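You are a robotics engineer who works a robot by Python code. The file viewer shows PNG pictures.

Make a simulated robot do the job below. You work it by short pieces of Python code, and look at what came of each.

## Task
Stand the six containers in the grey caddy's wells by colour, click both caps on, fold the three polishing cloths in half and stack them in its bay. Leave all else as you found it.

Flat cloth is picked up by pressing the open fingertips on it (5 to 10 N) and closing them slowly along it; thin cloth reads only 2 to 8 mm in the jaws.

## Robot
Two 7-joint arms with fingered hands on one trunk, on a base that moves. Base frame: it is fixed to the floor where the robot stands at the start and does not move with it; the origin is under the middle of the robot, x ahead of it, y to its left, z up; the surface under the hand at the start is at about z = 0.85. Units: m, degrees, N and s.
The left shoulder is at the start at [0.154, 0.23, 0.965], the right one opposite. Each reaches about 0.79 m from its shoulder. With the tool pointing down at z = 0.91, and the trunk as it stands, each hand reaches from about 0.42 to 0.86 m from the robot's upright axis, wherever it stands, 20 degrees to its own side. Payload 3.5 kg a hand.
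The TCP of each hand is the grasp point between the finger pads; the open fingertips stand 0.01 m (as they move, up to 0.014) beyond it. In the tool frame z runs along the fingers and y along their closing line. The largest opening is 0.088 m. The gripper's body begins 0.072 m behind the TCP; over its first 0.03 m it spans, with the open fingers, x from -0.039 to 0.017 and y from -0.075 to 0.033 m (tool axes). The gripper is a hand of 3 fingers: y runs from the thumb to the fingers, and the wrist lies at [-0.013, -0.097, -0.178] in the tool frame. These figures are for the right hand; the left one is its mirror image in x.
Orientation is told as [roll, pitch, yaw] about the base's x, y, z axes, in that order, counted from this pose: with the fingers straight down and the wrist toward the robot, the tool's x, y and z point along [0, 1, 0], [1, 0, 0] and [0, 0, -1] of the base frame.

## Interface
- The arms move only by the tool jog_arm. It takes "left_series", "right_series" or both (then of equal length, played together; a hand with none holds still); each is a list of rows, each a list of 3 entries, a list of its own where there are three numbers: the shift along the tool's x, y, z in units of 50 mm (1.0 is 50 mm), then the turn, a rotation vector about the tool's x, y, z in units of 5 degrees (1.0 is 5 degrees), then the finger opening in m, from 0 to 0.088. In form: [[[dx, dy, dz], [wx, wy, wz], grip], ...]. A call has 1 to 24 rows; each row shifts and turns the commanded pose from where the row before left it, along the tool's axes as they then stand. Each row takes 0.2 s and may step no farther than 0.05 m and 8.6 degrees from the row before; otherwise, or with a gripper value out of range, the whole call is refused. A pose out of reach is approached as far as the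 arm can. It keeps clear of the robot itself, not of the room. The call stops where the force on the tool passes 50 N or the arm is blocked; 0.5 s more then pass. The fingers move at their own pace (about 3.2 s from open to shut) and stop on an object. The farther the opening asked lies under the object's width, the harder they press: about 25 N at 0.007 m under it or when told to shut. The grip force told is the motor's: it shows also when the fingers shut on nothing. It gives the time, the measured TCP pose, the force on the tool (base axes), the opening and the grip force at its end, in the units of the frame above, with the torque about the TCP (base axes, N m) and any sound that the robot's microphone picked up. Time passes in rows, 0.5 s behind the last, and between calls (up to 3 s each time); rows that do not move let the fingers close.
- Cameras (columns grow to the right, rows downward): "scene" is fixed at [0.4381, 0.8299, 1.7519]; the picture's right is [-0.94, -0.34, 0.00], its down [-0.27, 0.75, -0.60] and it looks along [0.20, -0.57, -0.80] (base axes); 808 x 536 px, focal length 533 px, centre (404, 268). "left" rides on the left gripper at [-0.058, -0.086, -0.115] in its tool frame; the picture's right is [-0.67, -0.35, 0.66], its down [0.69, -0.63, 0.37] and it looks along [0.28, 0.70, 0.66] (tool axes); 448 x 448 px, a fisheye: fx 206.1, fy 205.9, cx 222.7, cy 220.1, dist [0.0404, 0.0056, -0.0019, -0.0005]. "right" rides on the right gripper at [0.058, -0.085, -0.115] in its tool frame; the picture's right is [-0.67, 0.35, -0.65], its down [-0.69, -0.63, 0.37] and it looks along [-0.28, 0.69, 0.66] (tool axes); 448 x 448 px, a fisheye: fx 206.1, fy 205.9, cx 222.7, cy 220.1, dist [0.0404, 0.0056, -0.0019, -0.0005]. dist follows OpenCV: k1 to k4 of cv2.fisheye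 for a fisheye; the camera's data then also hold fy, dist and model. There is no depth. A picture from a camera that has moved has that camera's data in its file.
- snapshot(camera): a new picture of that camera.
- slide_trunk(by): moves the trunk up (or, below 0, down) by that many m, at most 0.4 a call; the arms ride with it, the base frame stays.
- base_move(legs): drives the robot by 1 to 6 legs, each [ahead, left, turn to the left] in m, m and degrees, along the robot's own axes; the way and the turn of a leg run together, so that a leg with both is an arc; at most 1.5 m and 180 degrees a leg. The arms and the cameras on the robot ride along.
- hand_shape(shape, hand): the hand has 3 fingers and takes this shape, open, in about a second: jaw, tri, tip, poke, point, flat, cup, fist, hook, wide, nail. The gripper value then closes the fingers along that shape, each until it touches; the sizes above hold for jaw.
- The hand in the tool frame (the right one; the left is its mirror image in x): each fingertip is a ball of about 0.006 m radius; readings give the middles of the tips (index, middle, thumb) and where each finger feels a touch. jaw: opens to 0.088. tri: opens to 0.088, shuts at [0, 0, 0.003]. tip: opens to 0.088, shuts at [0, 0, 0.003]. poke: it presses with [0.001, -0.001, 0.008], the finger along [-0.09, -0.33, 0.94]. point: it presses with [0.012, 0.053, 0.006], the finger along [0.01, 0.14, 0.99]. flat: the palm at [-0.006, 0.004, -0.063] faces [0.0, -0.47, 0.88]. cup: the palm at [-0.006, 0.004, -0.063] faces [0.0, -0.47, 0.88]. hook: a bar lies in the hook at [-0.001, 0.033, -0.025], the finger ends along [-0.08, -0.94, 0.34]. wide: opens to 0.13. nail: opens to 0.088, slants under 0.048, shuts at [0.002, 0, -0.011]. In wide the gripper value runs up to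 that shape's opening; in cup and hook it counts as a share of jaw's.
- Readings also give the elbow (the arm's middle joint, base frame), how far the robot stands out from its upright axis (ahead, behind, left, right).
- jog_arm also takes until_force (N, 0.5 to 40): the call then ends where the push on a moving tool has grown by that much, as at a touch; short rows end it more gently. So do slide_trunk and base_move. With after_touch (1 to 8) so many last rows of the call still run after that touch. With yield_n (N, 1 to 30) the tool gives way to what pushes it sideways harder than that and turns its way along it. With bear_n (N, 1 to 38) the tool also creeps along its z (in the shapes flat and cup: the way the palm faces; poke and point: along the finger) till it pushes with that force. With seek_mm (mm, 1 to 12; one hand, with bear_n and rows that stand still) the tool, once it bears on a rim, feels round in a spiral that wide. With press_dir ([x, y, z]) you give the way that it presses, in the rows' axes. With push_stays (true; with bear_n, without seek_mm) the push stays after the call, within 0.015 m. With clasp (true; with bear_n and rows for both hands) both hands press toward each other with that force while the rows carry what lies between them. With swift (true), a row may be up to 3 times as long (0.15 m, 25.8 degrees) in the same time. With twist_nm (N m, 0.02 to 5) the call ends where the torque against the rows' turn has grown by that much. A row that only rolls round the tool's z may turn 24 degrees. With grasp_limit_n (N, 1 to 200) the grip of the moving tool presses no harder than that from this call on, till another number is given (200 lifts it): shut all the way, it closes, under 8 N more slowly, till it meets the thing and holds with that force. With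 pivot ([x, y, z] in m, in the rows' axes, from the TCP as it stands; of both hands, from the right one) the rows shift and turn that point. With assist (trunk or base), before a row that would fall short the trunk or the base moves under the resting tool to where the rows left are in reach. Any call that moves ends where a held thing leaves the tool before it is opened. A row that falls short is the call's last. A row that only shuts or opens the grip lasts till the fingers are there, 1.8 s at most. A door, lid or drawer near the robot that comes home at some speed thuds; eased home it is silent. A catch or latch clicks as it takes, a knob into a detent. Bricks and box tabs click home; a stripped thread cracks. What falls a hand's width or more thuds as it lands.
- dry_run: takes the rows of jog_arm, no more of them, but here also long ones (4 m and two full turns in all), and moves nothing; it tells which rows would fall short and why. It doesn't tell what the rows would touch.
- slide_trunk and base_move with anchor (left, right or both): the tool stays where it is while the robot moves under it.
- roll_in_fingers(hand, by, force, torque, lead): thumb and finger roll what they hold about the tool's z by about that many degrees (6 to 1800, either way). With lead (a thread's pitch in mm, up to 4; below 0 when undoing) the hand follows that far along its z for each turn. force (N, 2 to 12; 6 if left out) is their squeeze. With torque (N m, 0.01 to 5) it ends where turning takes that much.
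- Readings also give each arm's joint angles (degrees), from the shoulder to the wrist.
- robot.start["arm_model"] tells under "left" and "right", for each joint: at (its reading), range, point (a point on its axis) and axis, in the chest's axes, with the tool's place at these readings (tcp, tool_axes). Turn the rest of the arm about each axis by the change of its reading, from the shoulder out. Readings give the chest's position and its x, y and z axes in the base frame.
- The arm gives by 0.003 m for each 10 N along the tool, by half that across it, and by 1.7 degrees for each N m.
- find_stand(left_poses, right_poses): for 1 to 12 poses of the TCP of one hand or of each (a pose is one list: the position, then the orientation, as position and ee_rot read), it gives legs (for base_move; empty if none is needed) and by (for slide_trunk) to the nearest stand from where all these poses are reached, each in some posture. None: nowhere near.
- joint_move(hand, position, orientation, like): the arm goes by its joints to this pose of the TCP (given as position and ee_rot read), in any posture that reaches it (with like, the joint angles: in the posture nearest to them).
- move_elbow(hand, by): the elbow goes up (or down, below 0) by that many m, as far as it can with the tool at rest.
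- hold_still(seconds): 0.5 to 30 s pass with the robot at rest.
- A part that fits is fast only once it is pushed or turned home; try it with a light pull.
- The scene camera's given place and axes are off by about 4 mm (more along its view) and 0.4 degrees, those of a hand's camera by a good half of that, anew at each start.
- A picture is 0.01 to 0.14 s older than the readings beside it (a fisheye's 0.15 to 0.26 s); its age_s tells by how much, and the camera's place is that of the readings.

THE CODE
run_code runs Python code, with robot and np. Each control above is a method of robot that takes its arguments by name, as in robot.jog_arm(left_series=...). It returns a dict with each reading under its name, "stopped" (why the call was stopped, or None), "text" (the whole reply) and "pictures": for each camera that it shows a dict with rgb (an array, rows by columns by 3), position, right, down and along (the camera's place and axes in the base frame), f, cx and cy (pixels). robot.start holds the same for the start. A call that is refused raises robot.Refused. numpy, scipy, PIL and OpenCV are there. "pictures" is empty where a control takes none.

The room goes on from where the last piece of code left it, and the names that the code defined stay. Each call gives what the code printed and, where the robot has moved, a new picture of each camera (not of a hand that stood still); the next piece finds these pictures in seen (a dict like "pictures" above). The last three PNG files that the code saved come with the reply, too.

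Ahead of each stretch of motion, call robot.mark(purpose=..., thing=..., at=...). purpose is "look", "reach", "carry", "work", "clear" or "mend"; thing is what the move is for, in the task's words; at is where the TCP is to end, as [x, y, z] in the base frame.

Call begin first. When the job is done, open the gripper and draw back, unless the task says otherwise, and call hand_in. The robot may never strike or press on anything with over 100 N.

Request:
begin()

```text
The code runs in /workdir/runs/start0.
time: 0.0
left_position: [0.4561, 0.2513, 1.1]
left_ee_rot: [0.0, 0.1, 0.1]
left_force: [0.0, 0.0, 0.0]
left_moment: [0.0, 0.0, 0.0]
left_opening: 0.0878
left_grasp_force: 0.1
left_shape: jaw
left_fingertips: [[-0.0053, 0.0497, 0.0023], [0.0088, 0.05, 0.0031], [-0.0005, -0.0495, 0.0011]]
left_joint angles: [138.7, 90.7, -52.8, 112.4, 156.5, -139.6, 110.3]
left_elbow: [0.2761, 0.472, 1.099]
right_position: [0.4986, -0.1892, 1.0479]
right_ee_rot: [-0.1, 0.1, 0.0]
right_force: [0.0, 0.0, 0.0]
right_moment: [0.0, 0.0, 0.0]
right_opening: 0.0874
right_grasp_force: 0.1
right_shape: jaw
right_fingertips: [[0.0048, 0.049, 0.0016], [-0.0087, 0.0505, 0.0023], [-0.0007, -0.0496, 0.0007]]
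right_joint angles: [139.3, 83.1, -64.5, 116.3, -125.1, 122.0, -156.5]
right_elbow: [0.31, -0.447, 1.107]
trunk travel left (down, up): [-0.056, 0.398]
robot x, y, heading: [0.0049, 0.0009, 0.2]
stands out: [0.56, 0.25, 0.54, 0.51]
chest position: [0.0961, 0.0002, 0.9549]
chest axes: [[0.9133, -0.0001, -0.4073], [0.0, 1.0, -0.0002], [0.4073, 0.0002, 0.9133]]
at 0 s; pictures: scene, right, left
```

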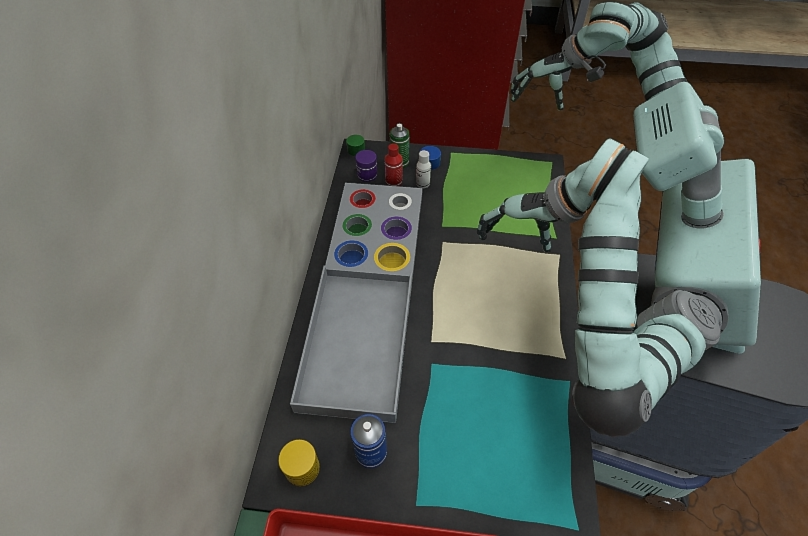

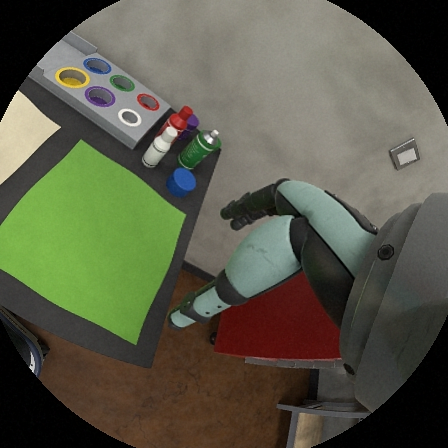

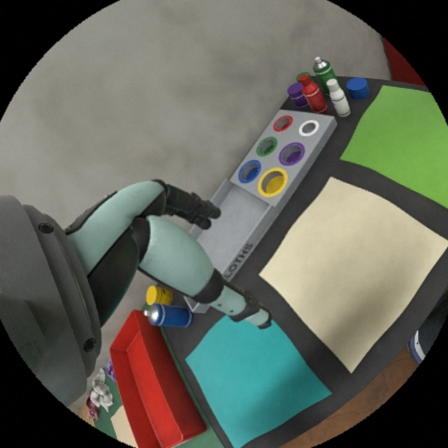

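```python
from PIL import Image
import cv2, json
print(robot.start.keys())
P=robot.start['pictures']
for k,v in P.items():
    print(k,{a:b for a,b in v.items() if a!='rgb'})
print(json.dumps(robot.start['arm_model'],default=str)[:4000])
def crop(rgb,box,s,name):
    im=Image.fromarray(rgb).crop(box); im=im.resize((int(im.width*s),int(im.height*s)),Image.LANCZOS); im.save(name)
crop(P['scene']['rgb'],(320,110,470,290),6,'a.png')
crop(P['scene']['rgb'],(240,380,440,536),5,'b.png')
crop(P['right']['rgb'],(20,20,240,220),5,'c.png')
```

```text
dict_keys(['stopped', 'text', 'time', 'left_position', 'left_ee_rot', 'left_force', 'left_moment', 'left_opening', 'left_grasp_force', 'left_shape', 'left_fingertips', 'left_joint angles', 'left_elbow', 'right_position', 'right_ee_rot', 'right_force', 'right_moment', 'right_opening', 'right_grasp_force', 'right_shape', 'right_fingertips', 'right_joint angles', 'right_elbow', 'trunk travel left (down, up)', 'robot x, y, heading', 'stands out', 'chest position', 'chest axes', 'pictures', 'arm_model'])
scene {'position': array([0.4381, 0.8299, 1.7519]), 'right': array([-0.9409, -0.3386,  0.    ]), 'down': array([-0.2696,  0.7492, -0.605 ]), 'along': array([ 0.2048, -0.5693, -0.7962]), 'f': 533.1, 'cx': 404.0, 'cy': 268.0, 'age_s': 0.068}
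right {'position': array([ 0.4135, -0.1303,  1.163 ]), 'right': array([ 0.3503, -0.6703,  0.6543]), 'down': array([-0.6317, -0.6849, -0.3633]), 'along': array([ 0.6916, -0.286 , -0.6633]), 'f': 206.1, 'cx': 222.7, 'cy': 220.1, 'fy': 205.9, 'dist': array([ 0.0404,  0.0056, -0.0019, -0.0005]), 'model': 'fisheye', 'age_s': 0.174}
left {'position': array([0.3707, 0.1929, 1.2153]), 'right': array([-0.3499, -0.6697, -0.6551]), 'down': array([-0.6306,  0.6855, -0.3639]), 'along': array([ 0.6929,  0.2857, -0.6621]), 'f': 206.1, 'cx': 222.7, 'cy': 220.1, 'fy': 205.9, 'dist': array([ 0.0404,  0.0056, -0.0019, -0.0005]), 'model': 'fisheye', 'age_s': 0.21}
{"left": {"at": [138.73, 90.7, -52.76, 112.43, 156.46, -139.56, 110.26], "range": [[-66.0, 170.0], [-23.0, 147.0], [-147.0, 147.0], [2.0, 144.0], [-164.0, 164.0], [-164.0, 164.0], [-172.0, 172.0]], "point": [[0.0353, 0.1728, -0.0001], [0.0483, 0.2299, 0.0333], [0.065, 0.307, 0.0774], [0.1053, 0.4722, 0.2052], [0.108, 0.4171, 0.2837], [0.1024, 0.2633, 0.4025], [0.1506, 0.2634, 0.376]], "axis": [[0.0014, -0.9553, -0.2957], [-0.7545, -0.1951, 0.6266], [-0.1849, -0.853, -0.4882], [0.9817, -0.1376, -0.1313], [0.0291, 0.7909, -0.6113], [-0.8298, 0.2986, -0.4715], [-0.8766, -0.0011, 0.4813]], "slides": [false, false, false, false, false, false, false], "tcp": [0.2637, 0.2508, 0.2801], "tool_axes": [[-0.0013, 1.0, -0.0002], [0.9119, 0.0013, 0.4104], [0.4104, 0.0003, -0.9119]]}, "right": {"at": [139.27, 83.09, -64.45, 116.26, -125.12, 121.97, -156.45], "range": [[-66.0, 170.0], [-23.0, 147.0], [-147.0, 147.0], [2.0, 144.0], [-164.0, 164.0], [-164.0, 164.0], [-172.0, 172.0]], "point": [[0.0354, -0.1732, -0.0002], [0.0482, -0.2302, 0.0333], [0.072, -0.3008, 0.0845], [0.1337, -0.4474, 0.2258], [0.1494, -0.3773, 0.2893], [0.1628, -0.2022, 0.3726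], [0.211, -0.2022, 0.3461]], "axis": [[-0.0013, -0.9554, 0.2953], [0.7607, -0.1926, -0.6199], [0.2639, -0.7807, 0.5665], [-0.9421, -0.0826, 0.3251], [0.0689, 0.9009, 0.4285], [0.2713, 0.7935, -0.5447], [0.8759, -0.0004, -0.4826]], "slides": [false, false, false, false, false, false, false], "tcp": [0.324, -0.1896, 0.25], "tool_axes": [[0.0002, 1.0, -0.0004], [0.9125, -0.0001, 0.4091], [0.4091, -0.0005, -0.9125]]}}
at 0 s; pictures: a.png, b.png, c.png
```

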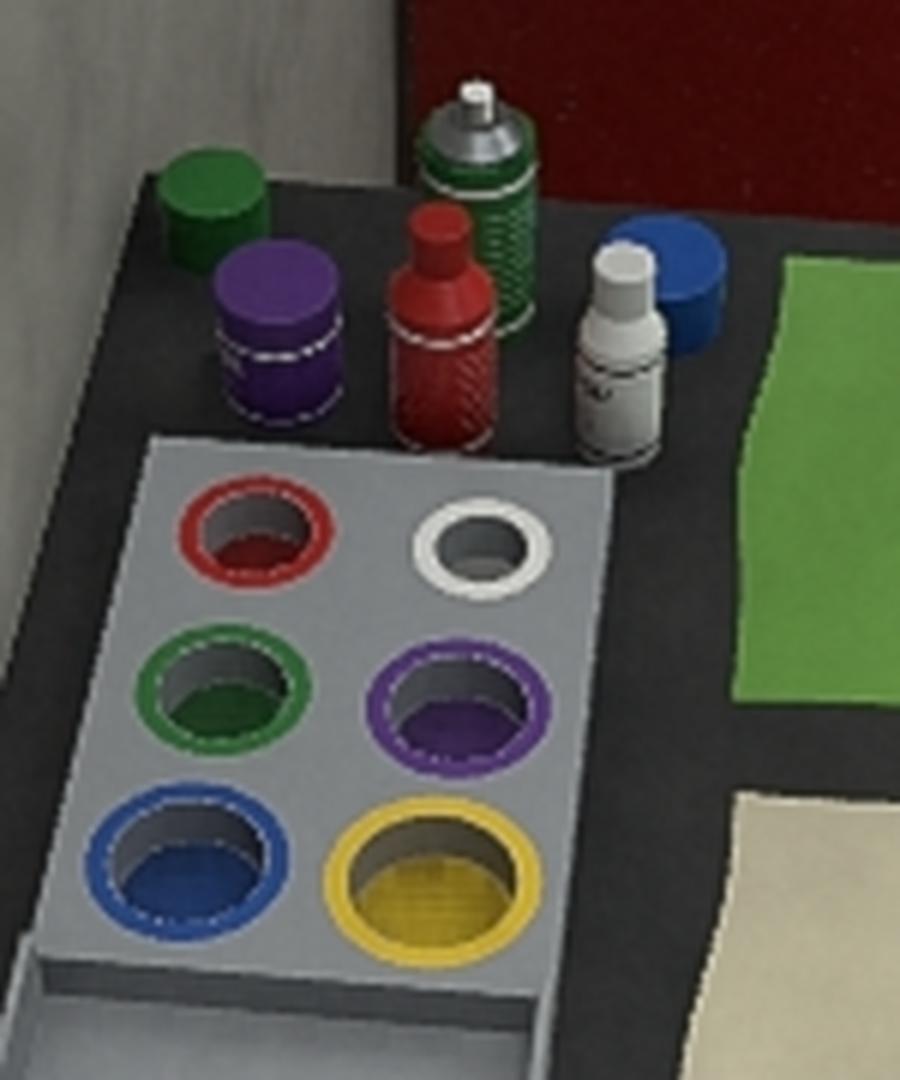

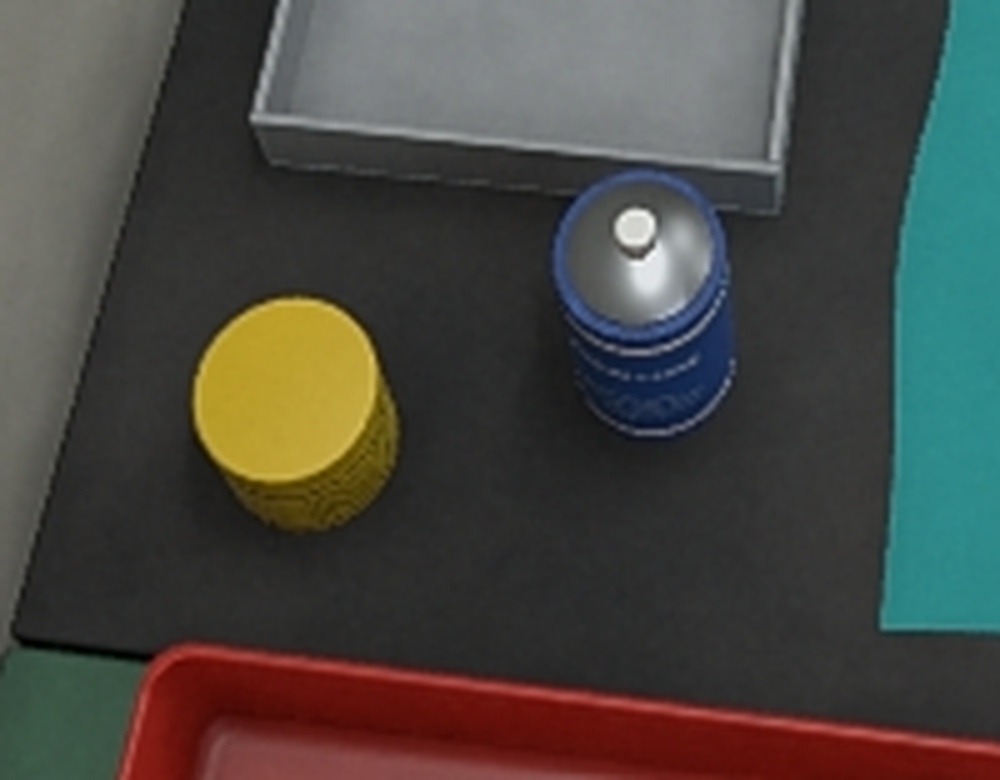

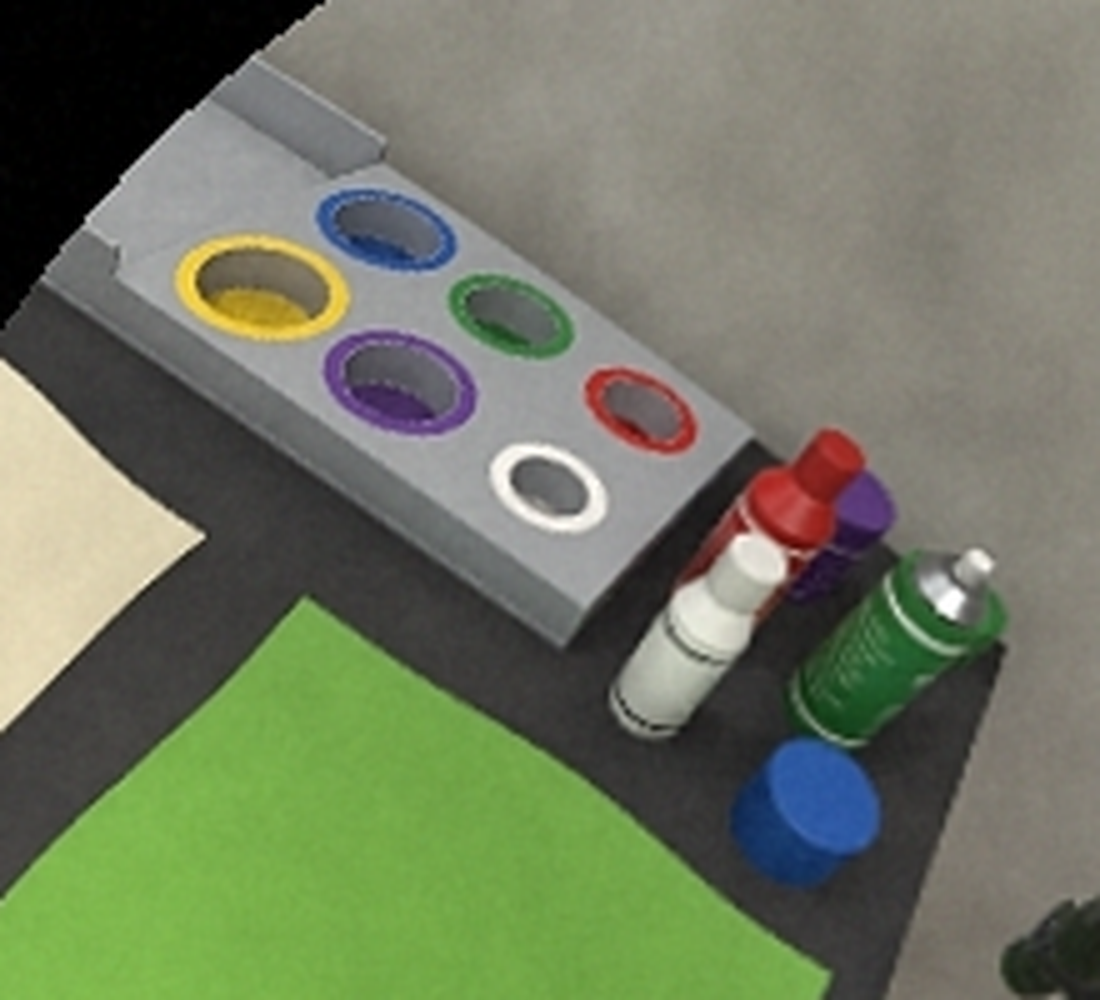

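```python
from scipy.spatial.transform import Rotation as Rot
from scipy.optimize import least_squares
from PIL import ImageDraw
def snap(cam,n=4):
    ps=[robot.snapshot(camera=cam)['pictures'][cam] for _ in range(n)]
    p=dict(ps[-1]); p['rgb']=np.mean([q['rgb'].astype(float) for q in ps],0).round().astype(np.uint8); return p
def proj(c,X):
    X=np.atleast_2d(X)-c['position']
    x=X@c['right'];y=X@c['down'];z=X@c['along']
    if c.get('model')=='fisheye':
        r=np.hypot(x,y)+1e-12;th=np.arctan2(r,z);k=c['dist']
        td=th*(1+k[0]*th**2+k[1]*th**4+k[2]*th**6+k[3]*th**8)
        return np.stack([c['cx']+c['f']*td*x/r,c['cy']+c['fy']*td*y/r],1)
    return np.stack([c['cx']+c['f']*x/z,c['cy']+c['f']*y/z],1)
def ray(c,uv):
    u,v=uv
    if c.get('model')=='fisheye':
        a=(u-c['cx'])/c['f'];b=(v-c['cy'])/c['fy'];td=np.hypot(a,b)+1e-12;k=c['dist'];th=td
        for _ in range(30): th=td/(1+k[0]*th**2+k[1]*th**4+k[2]*th**6+k[3]*th**8)
        d=np.sin(th)*(a*c['right']+b*c['down'])/td+np.cos(th)*c['along']
    else:
        d=(u-c['cx'])/c['f']*c['right']+(v-c['cy'])/c['f']*c['down']+c['along']
    return d/np.linalg.norm(d)
def onz(c,uv,z):
    d=ray(c,uv);return c['position']+d*(z-c['position'][2])/d[2]
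def tri(obs):
    A=np.zeros((3,3));b=np.zeros(3)
    for c,uv in obs:
        d=ray(c,uv);M=np.eye(3)-np.outer(d,d);A+=M;b+=M@c['position']
    X=np.linalg.solve(A,b)
    return X,[np.round(proj(c,X)[0]-uv,1) for c,uv in obs]
def ortho(c,z,xr,yr,res=0.001):
    xs=np.arange(xr[1],xr[0],-res);ys=np.arange(yr[1],yr[0],-res)
    Y,X=np.meshgrid(ys,xs)
    uv=proj(c,np.stack([X.ravel(),Y.ravel(),np.full(X.size,z)],1)).astype(np.float32)
    return cv2.remap(c['rgb'],uv[:,0].reshape(X.shape),uv[:,1].reshape(X.shape),cv2.INTER_CUBIC)
def gridcrop(c,box,s,name,step=10,pts=None):
    im=Image.fromarray(c['rgb']).crop(box); im=im.resize((int(im.width*s),int(im.height*s)),Image.BICUBIC)
    d=ImageDraw.Draw(im)
    for u in range((box[0]//step+1)*step,box[2],step):
        x=(u-box[0]+.5)*s; d.line([x,0,x,8],fill='yellow'); d.text((x+2,8),str(u),fill='yellow')
    for v in range((box[1]//step+1)*step,box[3],step):
        y=(v-box[1]+.5)*s; d.line([0,y,8,y],fill='yellow'); d.text((10,y-5),str(v),fill='yellow')
    if pts is not None:
        for u,v in pts:
            x=(u-box[0]+.5)*s;y=(v-box[1]+.5)*s; d.ellipse([x-1,y-1,x+1,y+1],fill=(255,0,255))
    im.save(name)
S0=snap('scene',8);L0=snap('left',8);R0=snap('right',8)
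np.set_printoptions(precision=4,suppress=True,linewidth=150)
gridcrop(L0,(210,40,390,220),6,'a.png')
gridcrop(L0,(100,200,300,400),5,'b.png')
o=ortho(S0,0.85,(0.25,0.95),(-0.4,0.9)); Image.fromarray(o).save('c.png')
```

```text
at 0 s; pictures: a.png, b.png, c.png
```

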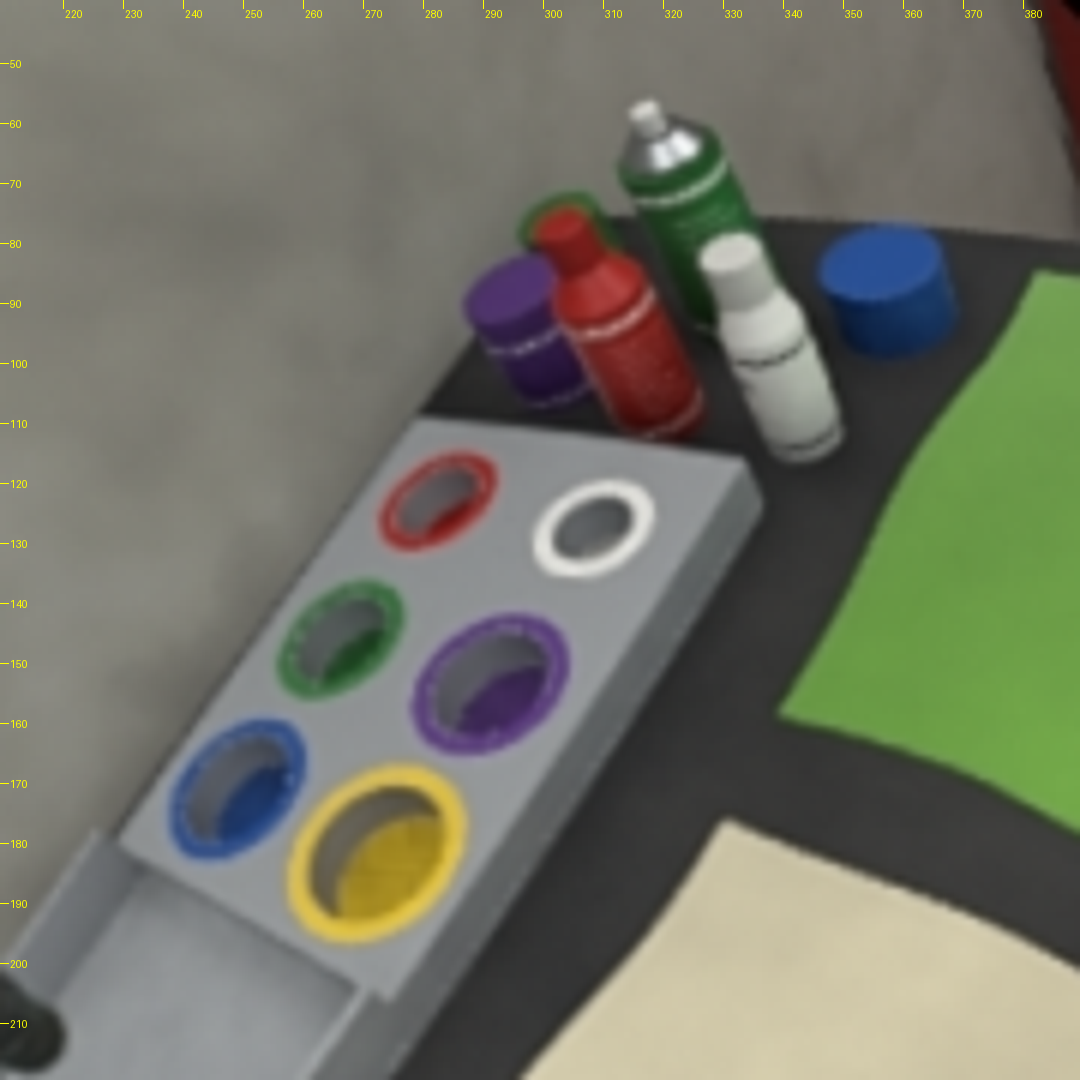

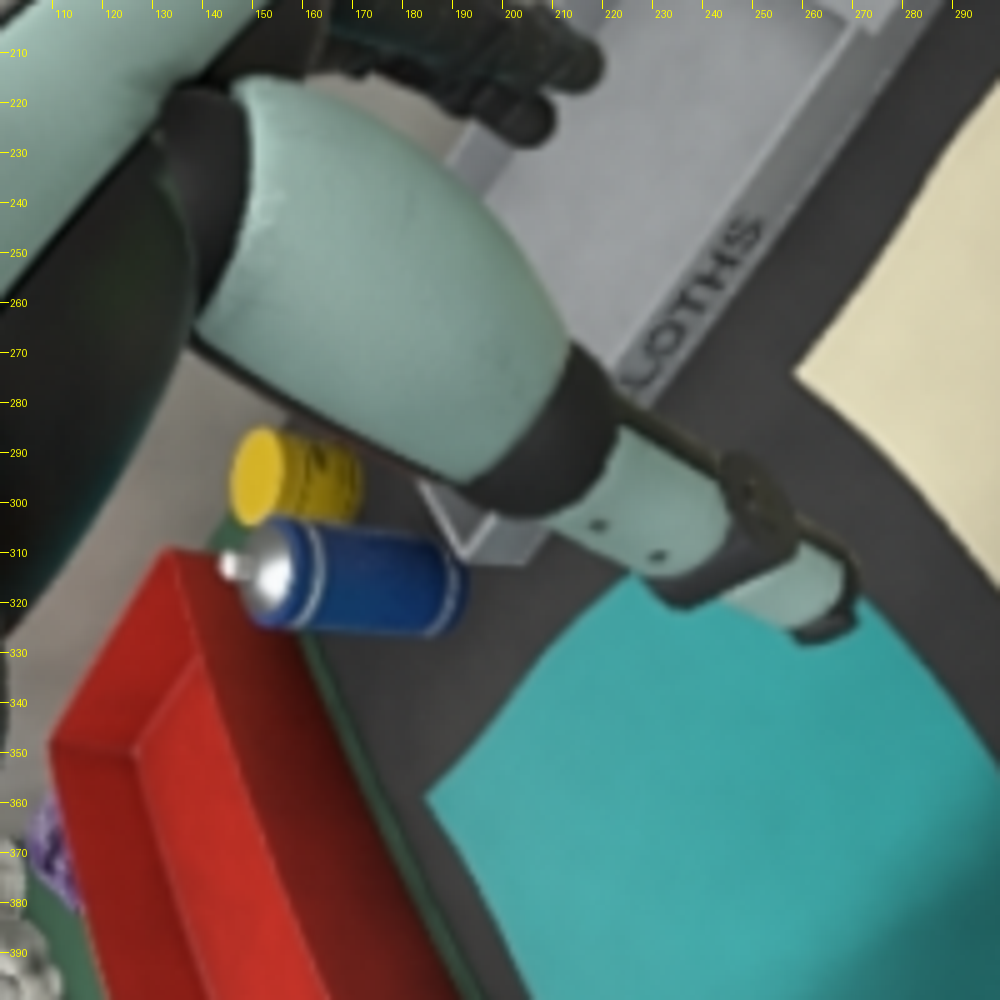

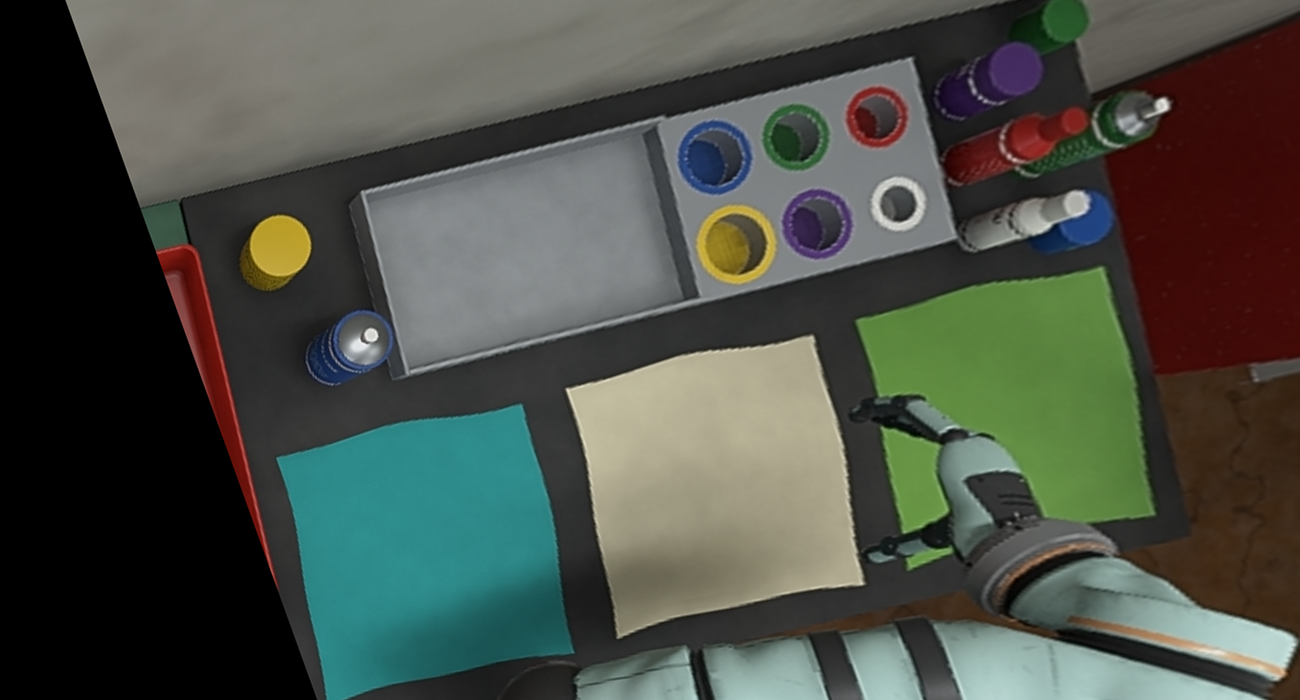

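```python
gridcrop(S0,(320,110,470,290),7,'a.png')
gridcrop(R0,(30,30,240,220),5.5,'b.png')
gridcrop(S0,(260,390,420,510),7,'c.png')
```

```text
at 0 s; pictures: a.png, b.png, c.png
```

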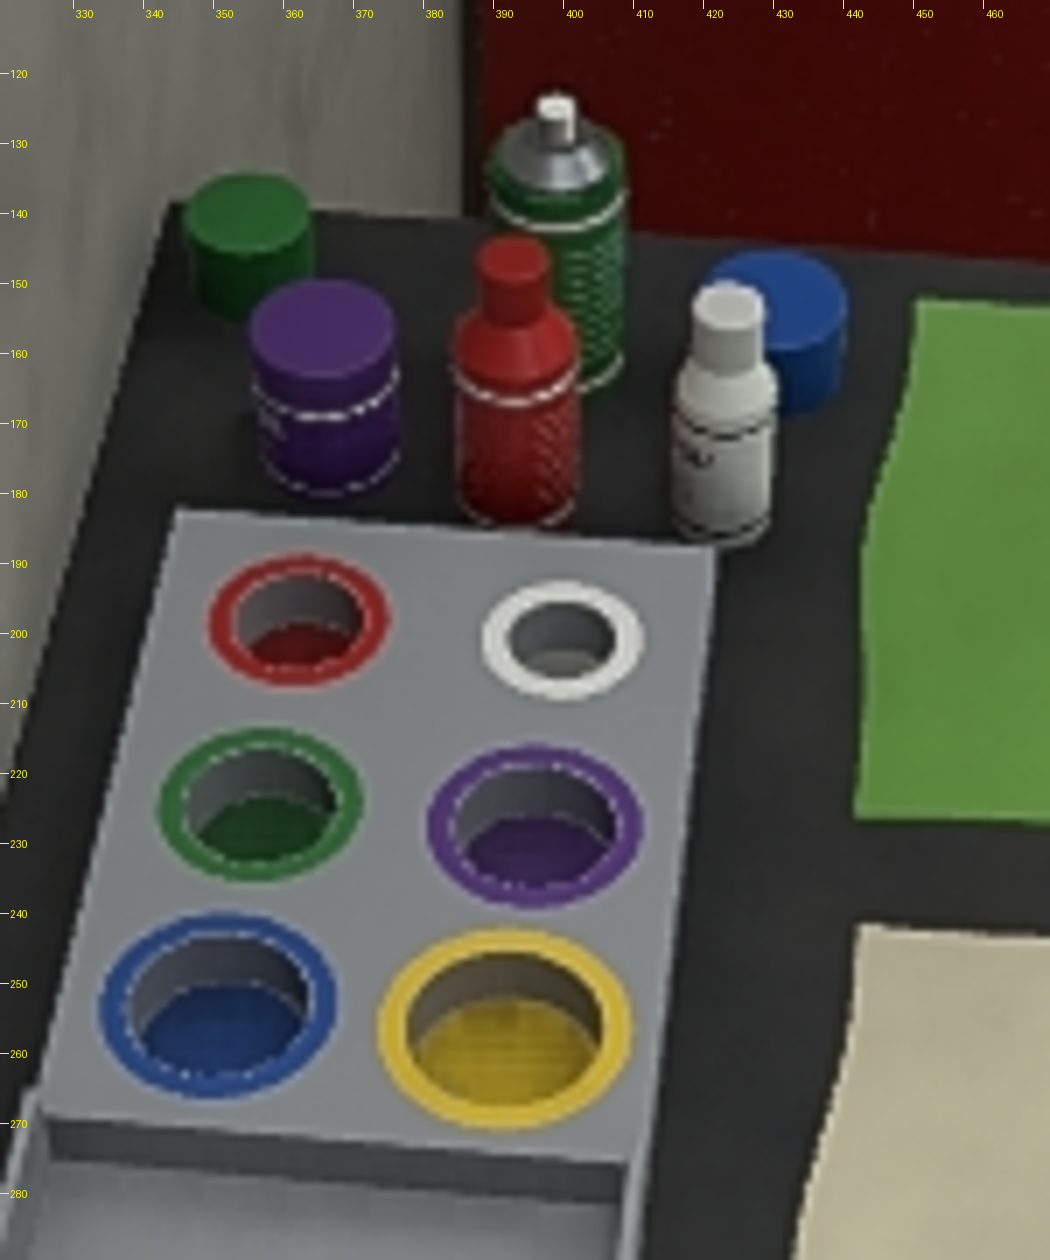

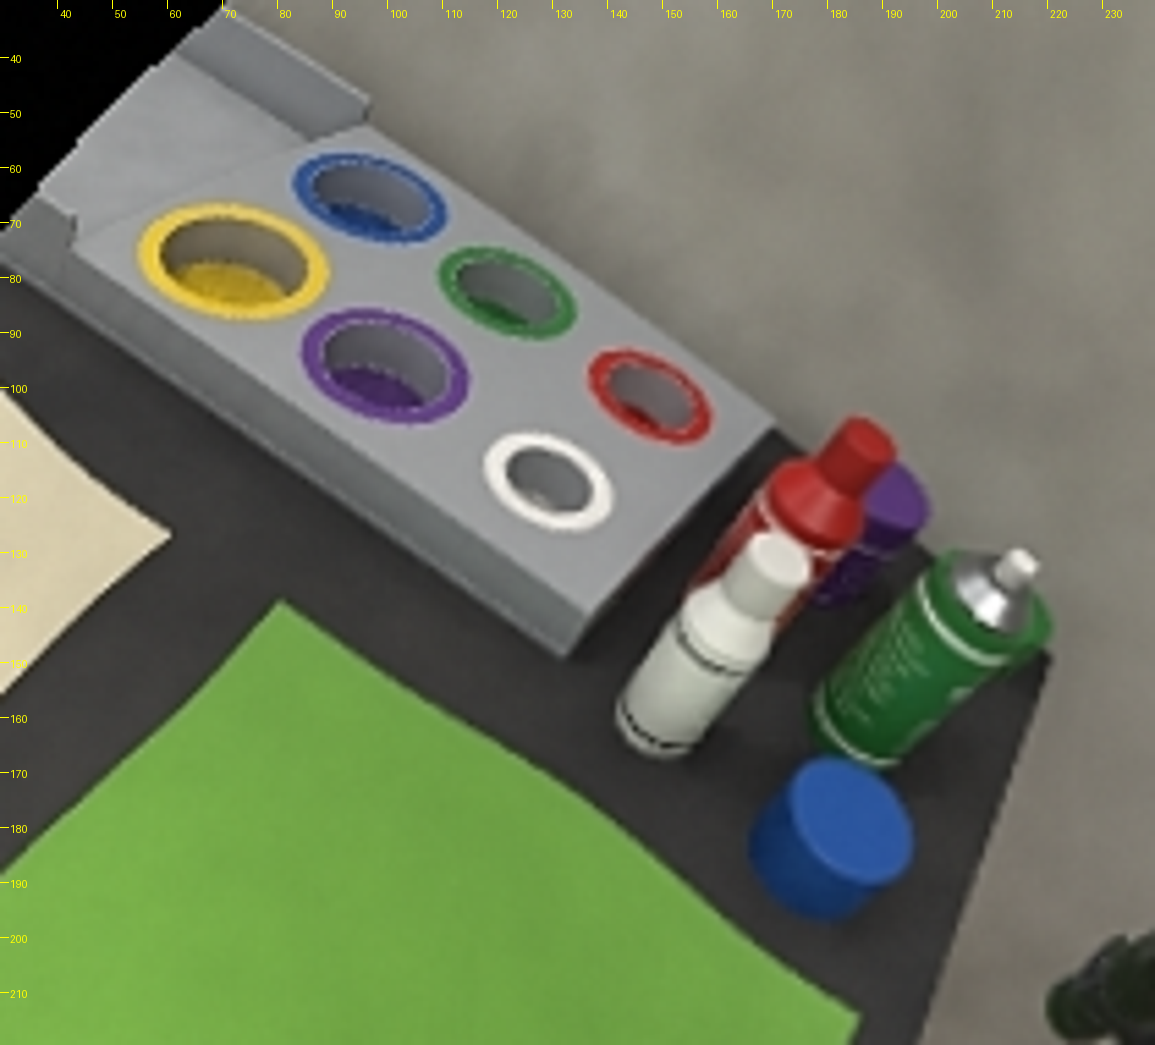

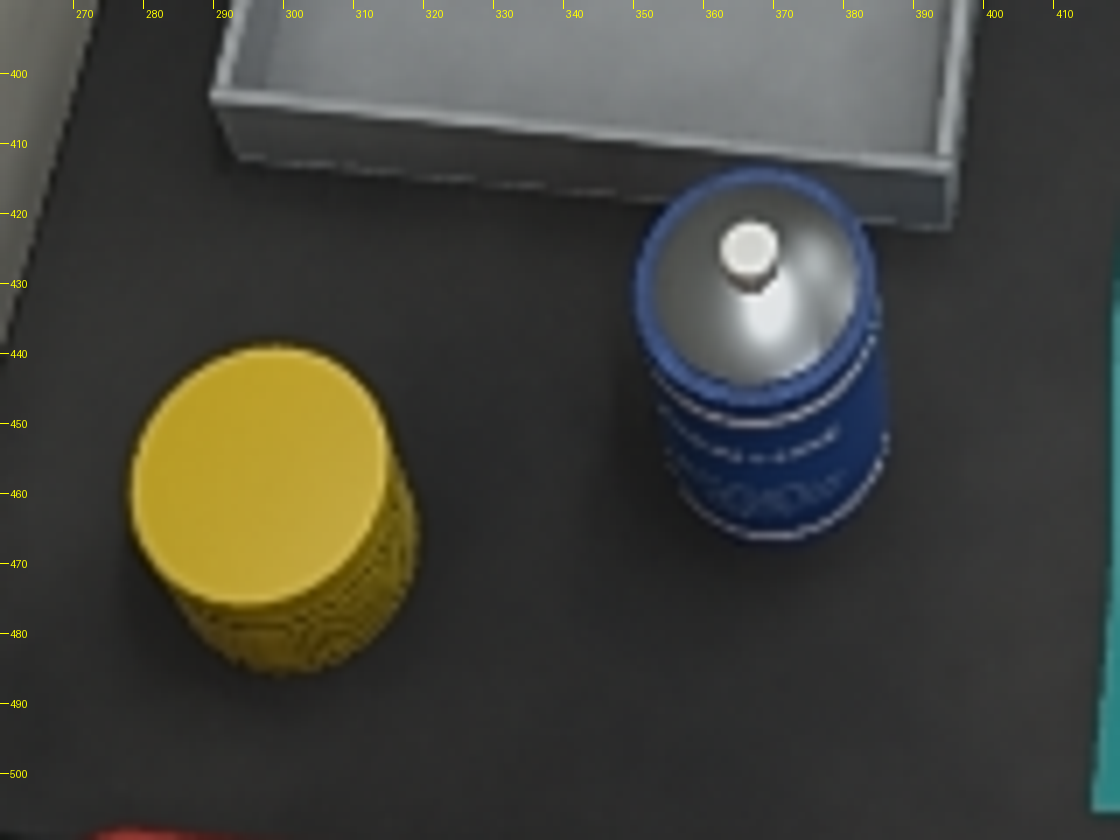

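```python
from scipy.ndimage import map_coordinates
def cv(box,s,xy): return np.array([box[0]+xy[0]/s-.5,box[1]+xy[1]/s-.5])
sa=lambda *p:cv((320,110),7,p); la=lambda *p:cv((210,40),6,p); ra=lambda *p:cv((30,30),5.5,p); sc=lambda *p:cv((260,390),7,p); lb=lambda *p:cv((100,200),5,p)
pts={'w_red':[sa(299,620),la(438,501),ra(650,396)],'w_white':[sa(562,640),la(594,528),ra(548,481)],'w_green':[sa(260,804),la(340,640),ra(507,292)],
'w_purple':[sa(535,825),la(491,684),ra(385,366)],'w_blue':[sa(218,1005),la(237,789),ra(370,198)],'w_yellow':[sa(505,1029),la(376,853),ra(233,261)],
'gnoz':[sa(556,104),la(645,109),ra(1021,561)],'redtop':[sa(513,258),la(560,226),ra(866,441)],'whitetop':[sa(728,304),la(731,254),ra(779,560)],
'bluecap':[sa(776,299),la(880,262),ra(851,819)],'cFR':[sa(175,509),la(417,416),ra(774,428)],'cNR':[sa(717,548),la(745,457),ra(586,614)],
'gFR':[sa(917,299),la(1036,268),ra(861,1015)],'gFL':[sa(854,817),la(777,714),ra(280,599)],'bFR':[sa(860,923),la(726,817),ra(172,535)],
'bnoz':[sc(749,247),lb(228,565),None],'ytop':[sc(259,474),lb(256,476),None],'tFL':[sc(1092,810),lb(424,798),None],'cNLtop':[sc(953,165),lb(463,560),None]}
cams=[S0,L0,R0]
for k,v in pts.items():
    X,e=tri([(c,p) for c,p in zip(cams,v) if p is not None]); print(k,X,e)
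```

```text
w_red [0.8152 0.0546 0.88  ] [array([1.2, 1.8]), array([0.1, 0.4]), array([ 2.4, -1. ])]
w_white [0.7314 0.0339 0.8803] [array([1.4, 1.6]), array([0.1, 0.4]), array([ 2.6, -1.1])]
w_green [0.7962 0.1322 0.8799] [array([1.3, 1.7]), array([0.2, 0.4]), array([ 2.3, -1. ])]
w_purple [0.7122 0.111  0.8801] [array([1.4, 1.5]), array([0.1, 0.3]), array([ 2.4, -1.1])]
w_blue [0.7772 0.2095 0.8793] [array([1.3, 1.4]), array([0.2, 0.5]), array([ 2.1, -0.9])]
w_yellow [0.6932 0.1886 0.8797] [array([1.4, 1.2]), array([0.1, 0.5]), array([ 2.2, -0.9])]
gnoz [ 0.7877 -0.1138  0.967 ] [array([1. , 2.6]), array([-0.2,  0.4]), array([ 3.4, -0.8])]
redtop [ 0.7768 -0.0439  0.9611] [array([1.1, 2.4]), array([0. , 0.3]), array([ 3.2, -1. ])]
whitetop [ 0.7096 -0.0627  0.9467] [array([1.2, 2.3]), array([-0.1,  0.1]), array([ 3.3, -1.1])]
bluecap [ 0.7159 -0.139   0.8856] [array([1. , 2.2]), array([0.2, 0.1]), array([ 2.9, -1.2])]
cFR [0.8751 0.0188 0.877 ] [array([1.2, 2. ]), array([0.5, 1. ]), array([ 3. , -1.4])]
cNR [ 0.6971 -0.0218  0.882 ] [array([1.4, 1.5]), array([0.2, 0.7]), array([ 3.1, -1.4])]
gFR [ 0.6782 -0.1907  0.8566] [array([1. , 1.6]), array([0.3, 0.4]), array([ 2.6, -1.3])]
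gFL [0.6256 0.0521 0.8561] [array([1.3, 1. ]), array([0.1, 0.4]), array([ 2.2, -1.2])]
bFR [0.6105 0.0941 0.8569] [array([1.4, 0.9]), array([0.2, 0.4]), array([ 2.2, -1.2])]
bnoz [0.59   0.5718 0.9779] [array([0.3, 0.2]), array([-0.1, -0.2])]
ytop [0.6868 0.6342 0.9105] [array([ 0., -0.]), array([-0., -0.])]
tFL [0.4918 0.6256 0.8566] [array([0.3, 0.2]), array([-0.1, -0.2])]
cNLtop [0.5685 0.5084 0.8939] [array([0.1, 0.1]), array([-0. , -0.1])]
at 0 s; pictures: none, as the robot has not moved
```

```python
R_BASE=np.array([[0,1,0],[1,0,0],[0,0,-1.]]).T
def eeR(rpy): return Rot.from_euler('xyz',rpy,degrees=True).as_matrix()@R_BASE
def Rrpy(R): return Rot.from_matrix(R@R_BASE.T).as_euler('xyz',degrees=True)
def sample(c,X):
    uv=proj(c,X); im=c['rgb'].astype(float)
    return np.stack([map_coordinates(im[:,:,k],[uv[:,1],uv[:,0]],order=1,mode='nearest') for k in range(3)],1)
def fitcirc(c,cen,R,z,win=0.004,its=4,angs=None,n=72):
    cen=np.array(cen[:2],float)
    for it in range(its):
        rs=np.linspace(R-win,R+win,41);E=[]
        for a in (np.linspace(0,2*np.pi,n,endpoint=False) if angs is None else np.radians(angs)):
            X=np.stack([cen[0]+rs*np.cos(a),cen[1]+rs*np.sin(a),np.full(41,z)],1)
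            col=sample(c,X); 
            from scipy.ndimage import gaussian_filter1d
            g=np.linalg.norm(gaussian_filter1d(col,3,axis=0,order=1,mode='nearest'),axis=1)
            i=g.argmax(); w=np.clip(g-0.6*g[i],0,None)*(abs(np.arange(41)-i)<10)
            if w.sum()<=0: continue
            r=(w*rs).sum()/w.sum(); E.append([cen[0]+r*np.cos(a),cen[1]+r*np.sin(a)])
        E=np.array(E)
        s=least_squares(lambda p:np.hypot(*(E-p[:2]).T)-p[2],[*cen,R],loss='cauchy',f_scale=0.0004)
        cen=s.x[:2];R=s.x[2]
    return cen,R,np.median(abs(s.fun))
ringR={'w_red':.029,'w_white':.026,'w_green':.031,'w_purple':.033,'w_blue':.034,'w_yellow':.037}
for k in ringR:
    for i,c in enumerate(cams):
        g=onz(c,pts[k][i],0.88)
        cen,R,e=fitcirc(c,g,ringR[k]+0.0005,0.88)
        uv=proj(c,[*cen,0.88])[0]; print(k,i,cen,round(R,4),round(e,5),uv-pts[k][i]); pts[k][i]=uv
st=robot.start
tips=[]
for h in('left','right'):
    Rm=eeR(st[h+'_ee_rot']); T=np.array(st[h+'_position'])+np.array(st[h+'_fingertips'])@Rm.T; tips.append(T)
gridcrop(S0,(470,205,570,260),10,'a.png',pts=proj(S0,tips[0]))
gridcrop(S0,(500,65,580,120),10,'b.png',pts=proj(S0,tips[1]))
gridcrop(R0,(150,180,280,340),7,'c.png',pts=proj(R0,tips[1]))
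```

```text
w_red 0 [0.8201 0.0505] 0.0292 0.00031 [-0.0761  0.0492]
w_red 1 [0.8181 0.0537] 0.0289 0.0006 [-0.2611 -0.1131]
w_red 2 [0.8066 0.0542] 0.0287 0.00033 [ 0.2344 -0.0763]
w_white 0 [0.7362 0.0296] 0.026 0.00029 [ 0.0232 -0.0459]
w_white 1 [0.7339 0.0328] 0.0259 0.00022 [-0.2546 -0.1159]
w_white 2 [0.725  0.0342] 0.0251 0.00027 [ 0.3266 -0.1789]
w_green 0 [0.8006 0.1287] 0.032 0.00025 [ 0.0504 -0.0008]
w_green 1 [0.7991 0.1314] 0.0318 0.0004 [-0.1975 -0.2222]
w_green 2 [0.7886 0.1308] 0.0313 0.00029 [ 0.3168 -0.0995]
w_purple 0 [0.7166 0.108 ] 0.0335 0.00024 [-0.0249  0.0777]
w_purple 1 [0.7145 0.1106] 0.0332 0.00021 [-0.3312 -0.1795]
w_purple 2 [0.7065 0.1108] 0.0327 0.00033 [ 0.3674 -0.3235]
w_blue 0 [0.7811 0.2072] 0.0355 0.00025 [ 0.0714 -0.0841]
w_blue 1 [0.7797 0.2089] 0.0353 0.00044 [-0.267 -0.258]
w_blue 2 [0.7701 0.2076] 0.0347 0.00038 [ 0.3304 -0.2651]
w_yellow 0 [0.6972 0.1862] 0.0379 0.00015 [-0.0116 -0.2905]
w_yellow 1 [0.6958 0.1883] 0.0379 0.00032 [-0.4674 -0.2541]
w_yellow 2 [0.6882 0.1878] 0.0371 0.00031 [ 0.4484 -0.3581]
at 0 s; pictures: a.png, b.png, c.png
```

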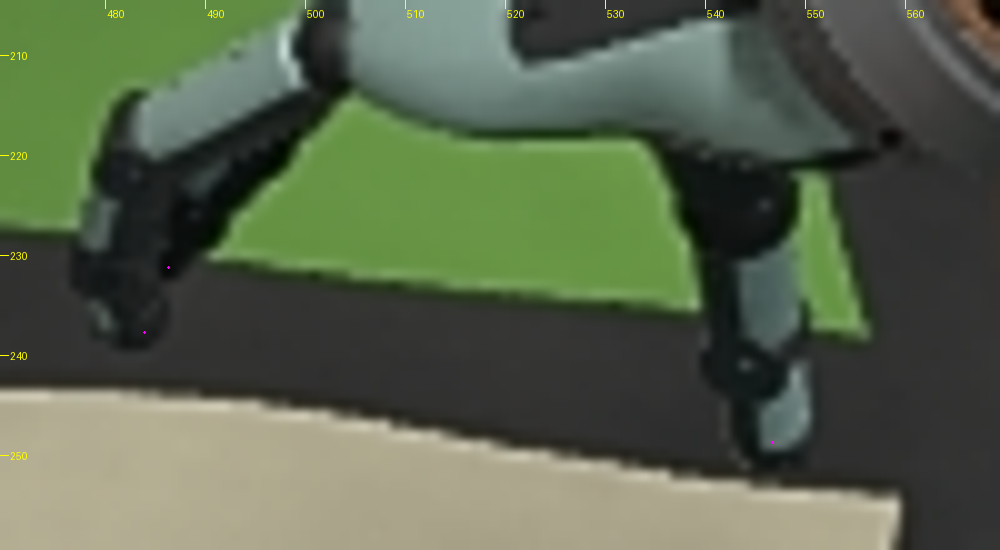

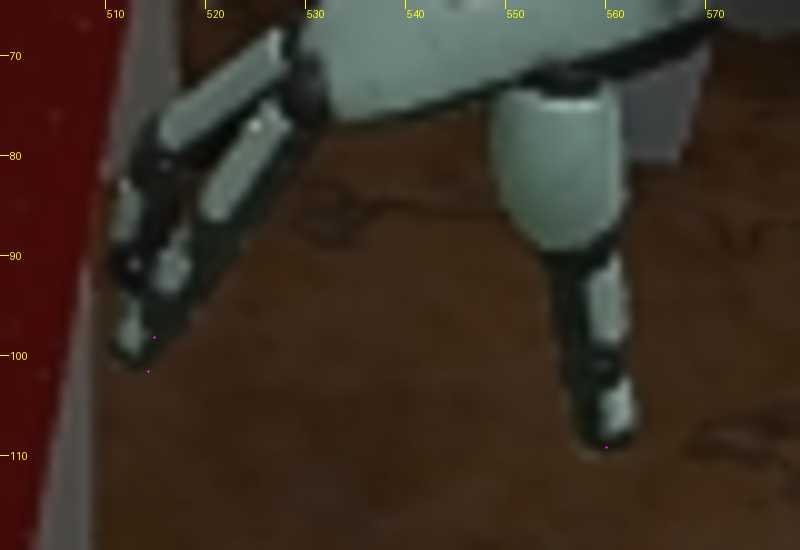

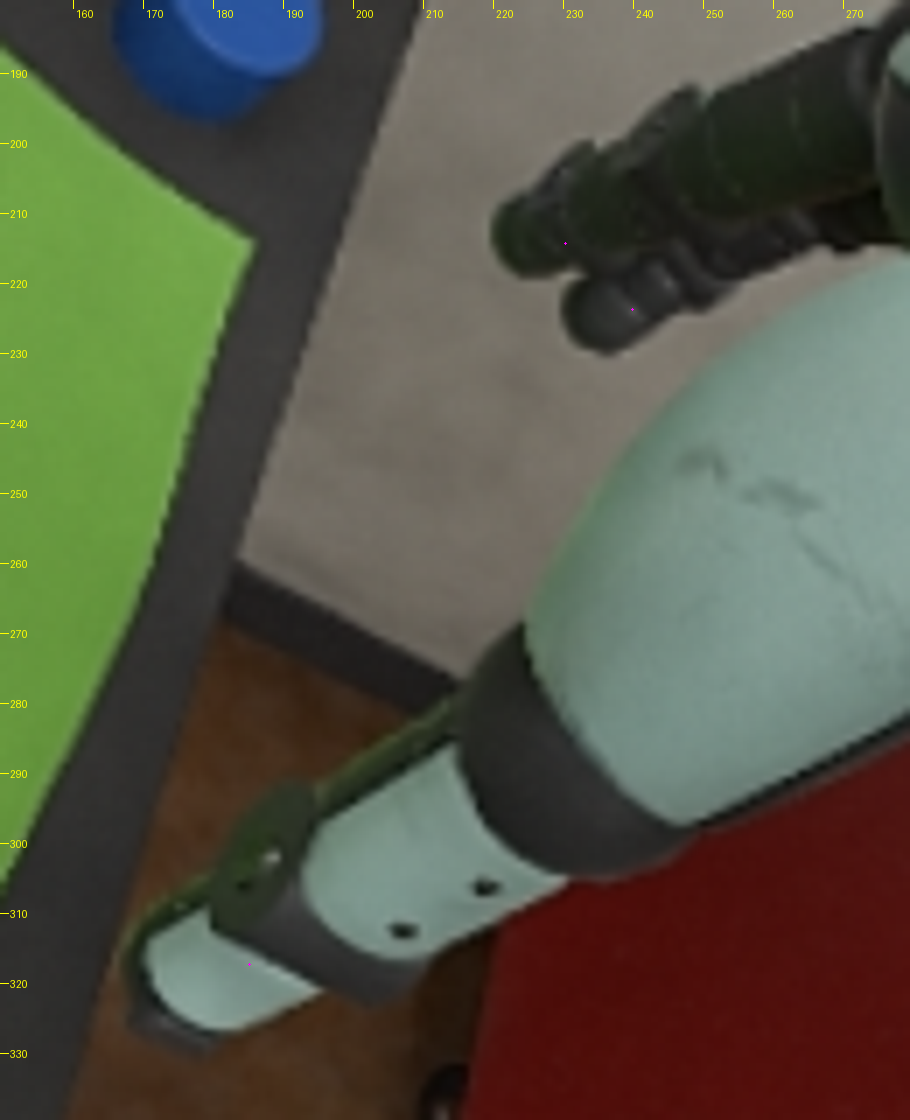

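```python
gridcrop(L0,(185,195,235,240),14,'a.png',pts=proj(L0,tips[0]))
gridcrop(R0,(210,195,260,240),14,'b.png',pts=proj(R0,tips[1]))
print(proj(L0,tips[0]),proj(R0,tips[1]),proj(S0,tips[0]),proj(S0,tips[1]))
```

```text
[[216.3066 213.5853]
 [206.7884 224.2568]
 [262.8414 315.5672]] [[230.2663 214.3121]
 [239.8733 223.675 ]
 [185.1468 317.3069]] [[486.3622 231.236 ]
 [483.9447 237.7266]
 [546.74   248.7651]] [[514.3226 101.6599]
 [514.9582  98.2682]
 [560.1571 109.2175]]
at 0 s; pictures: a.png, b.png
```

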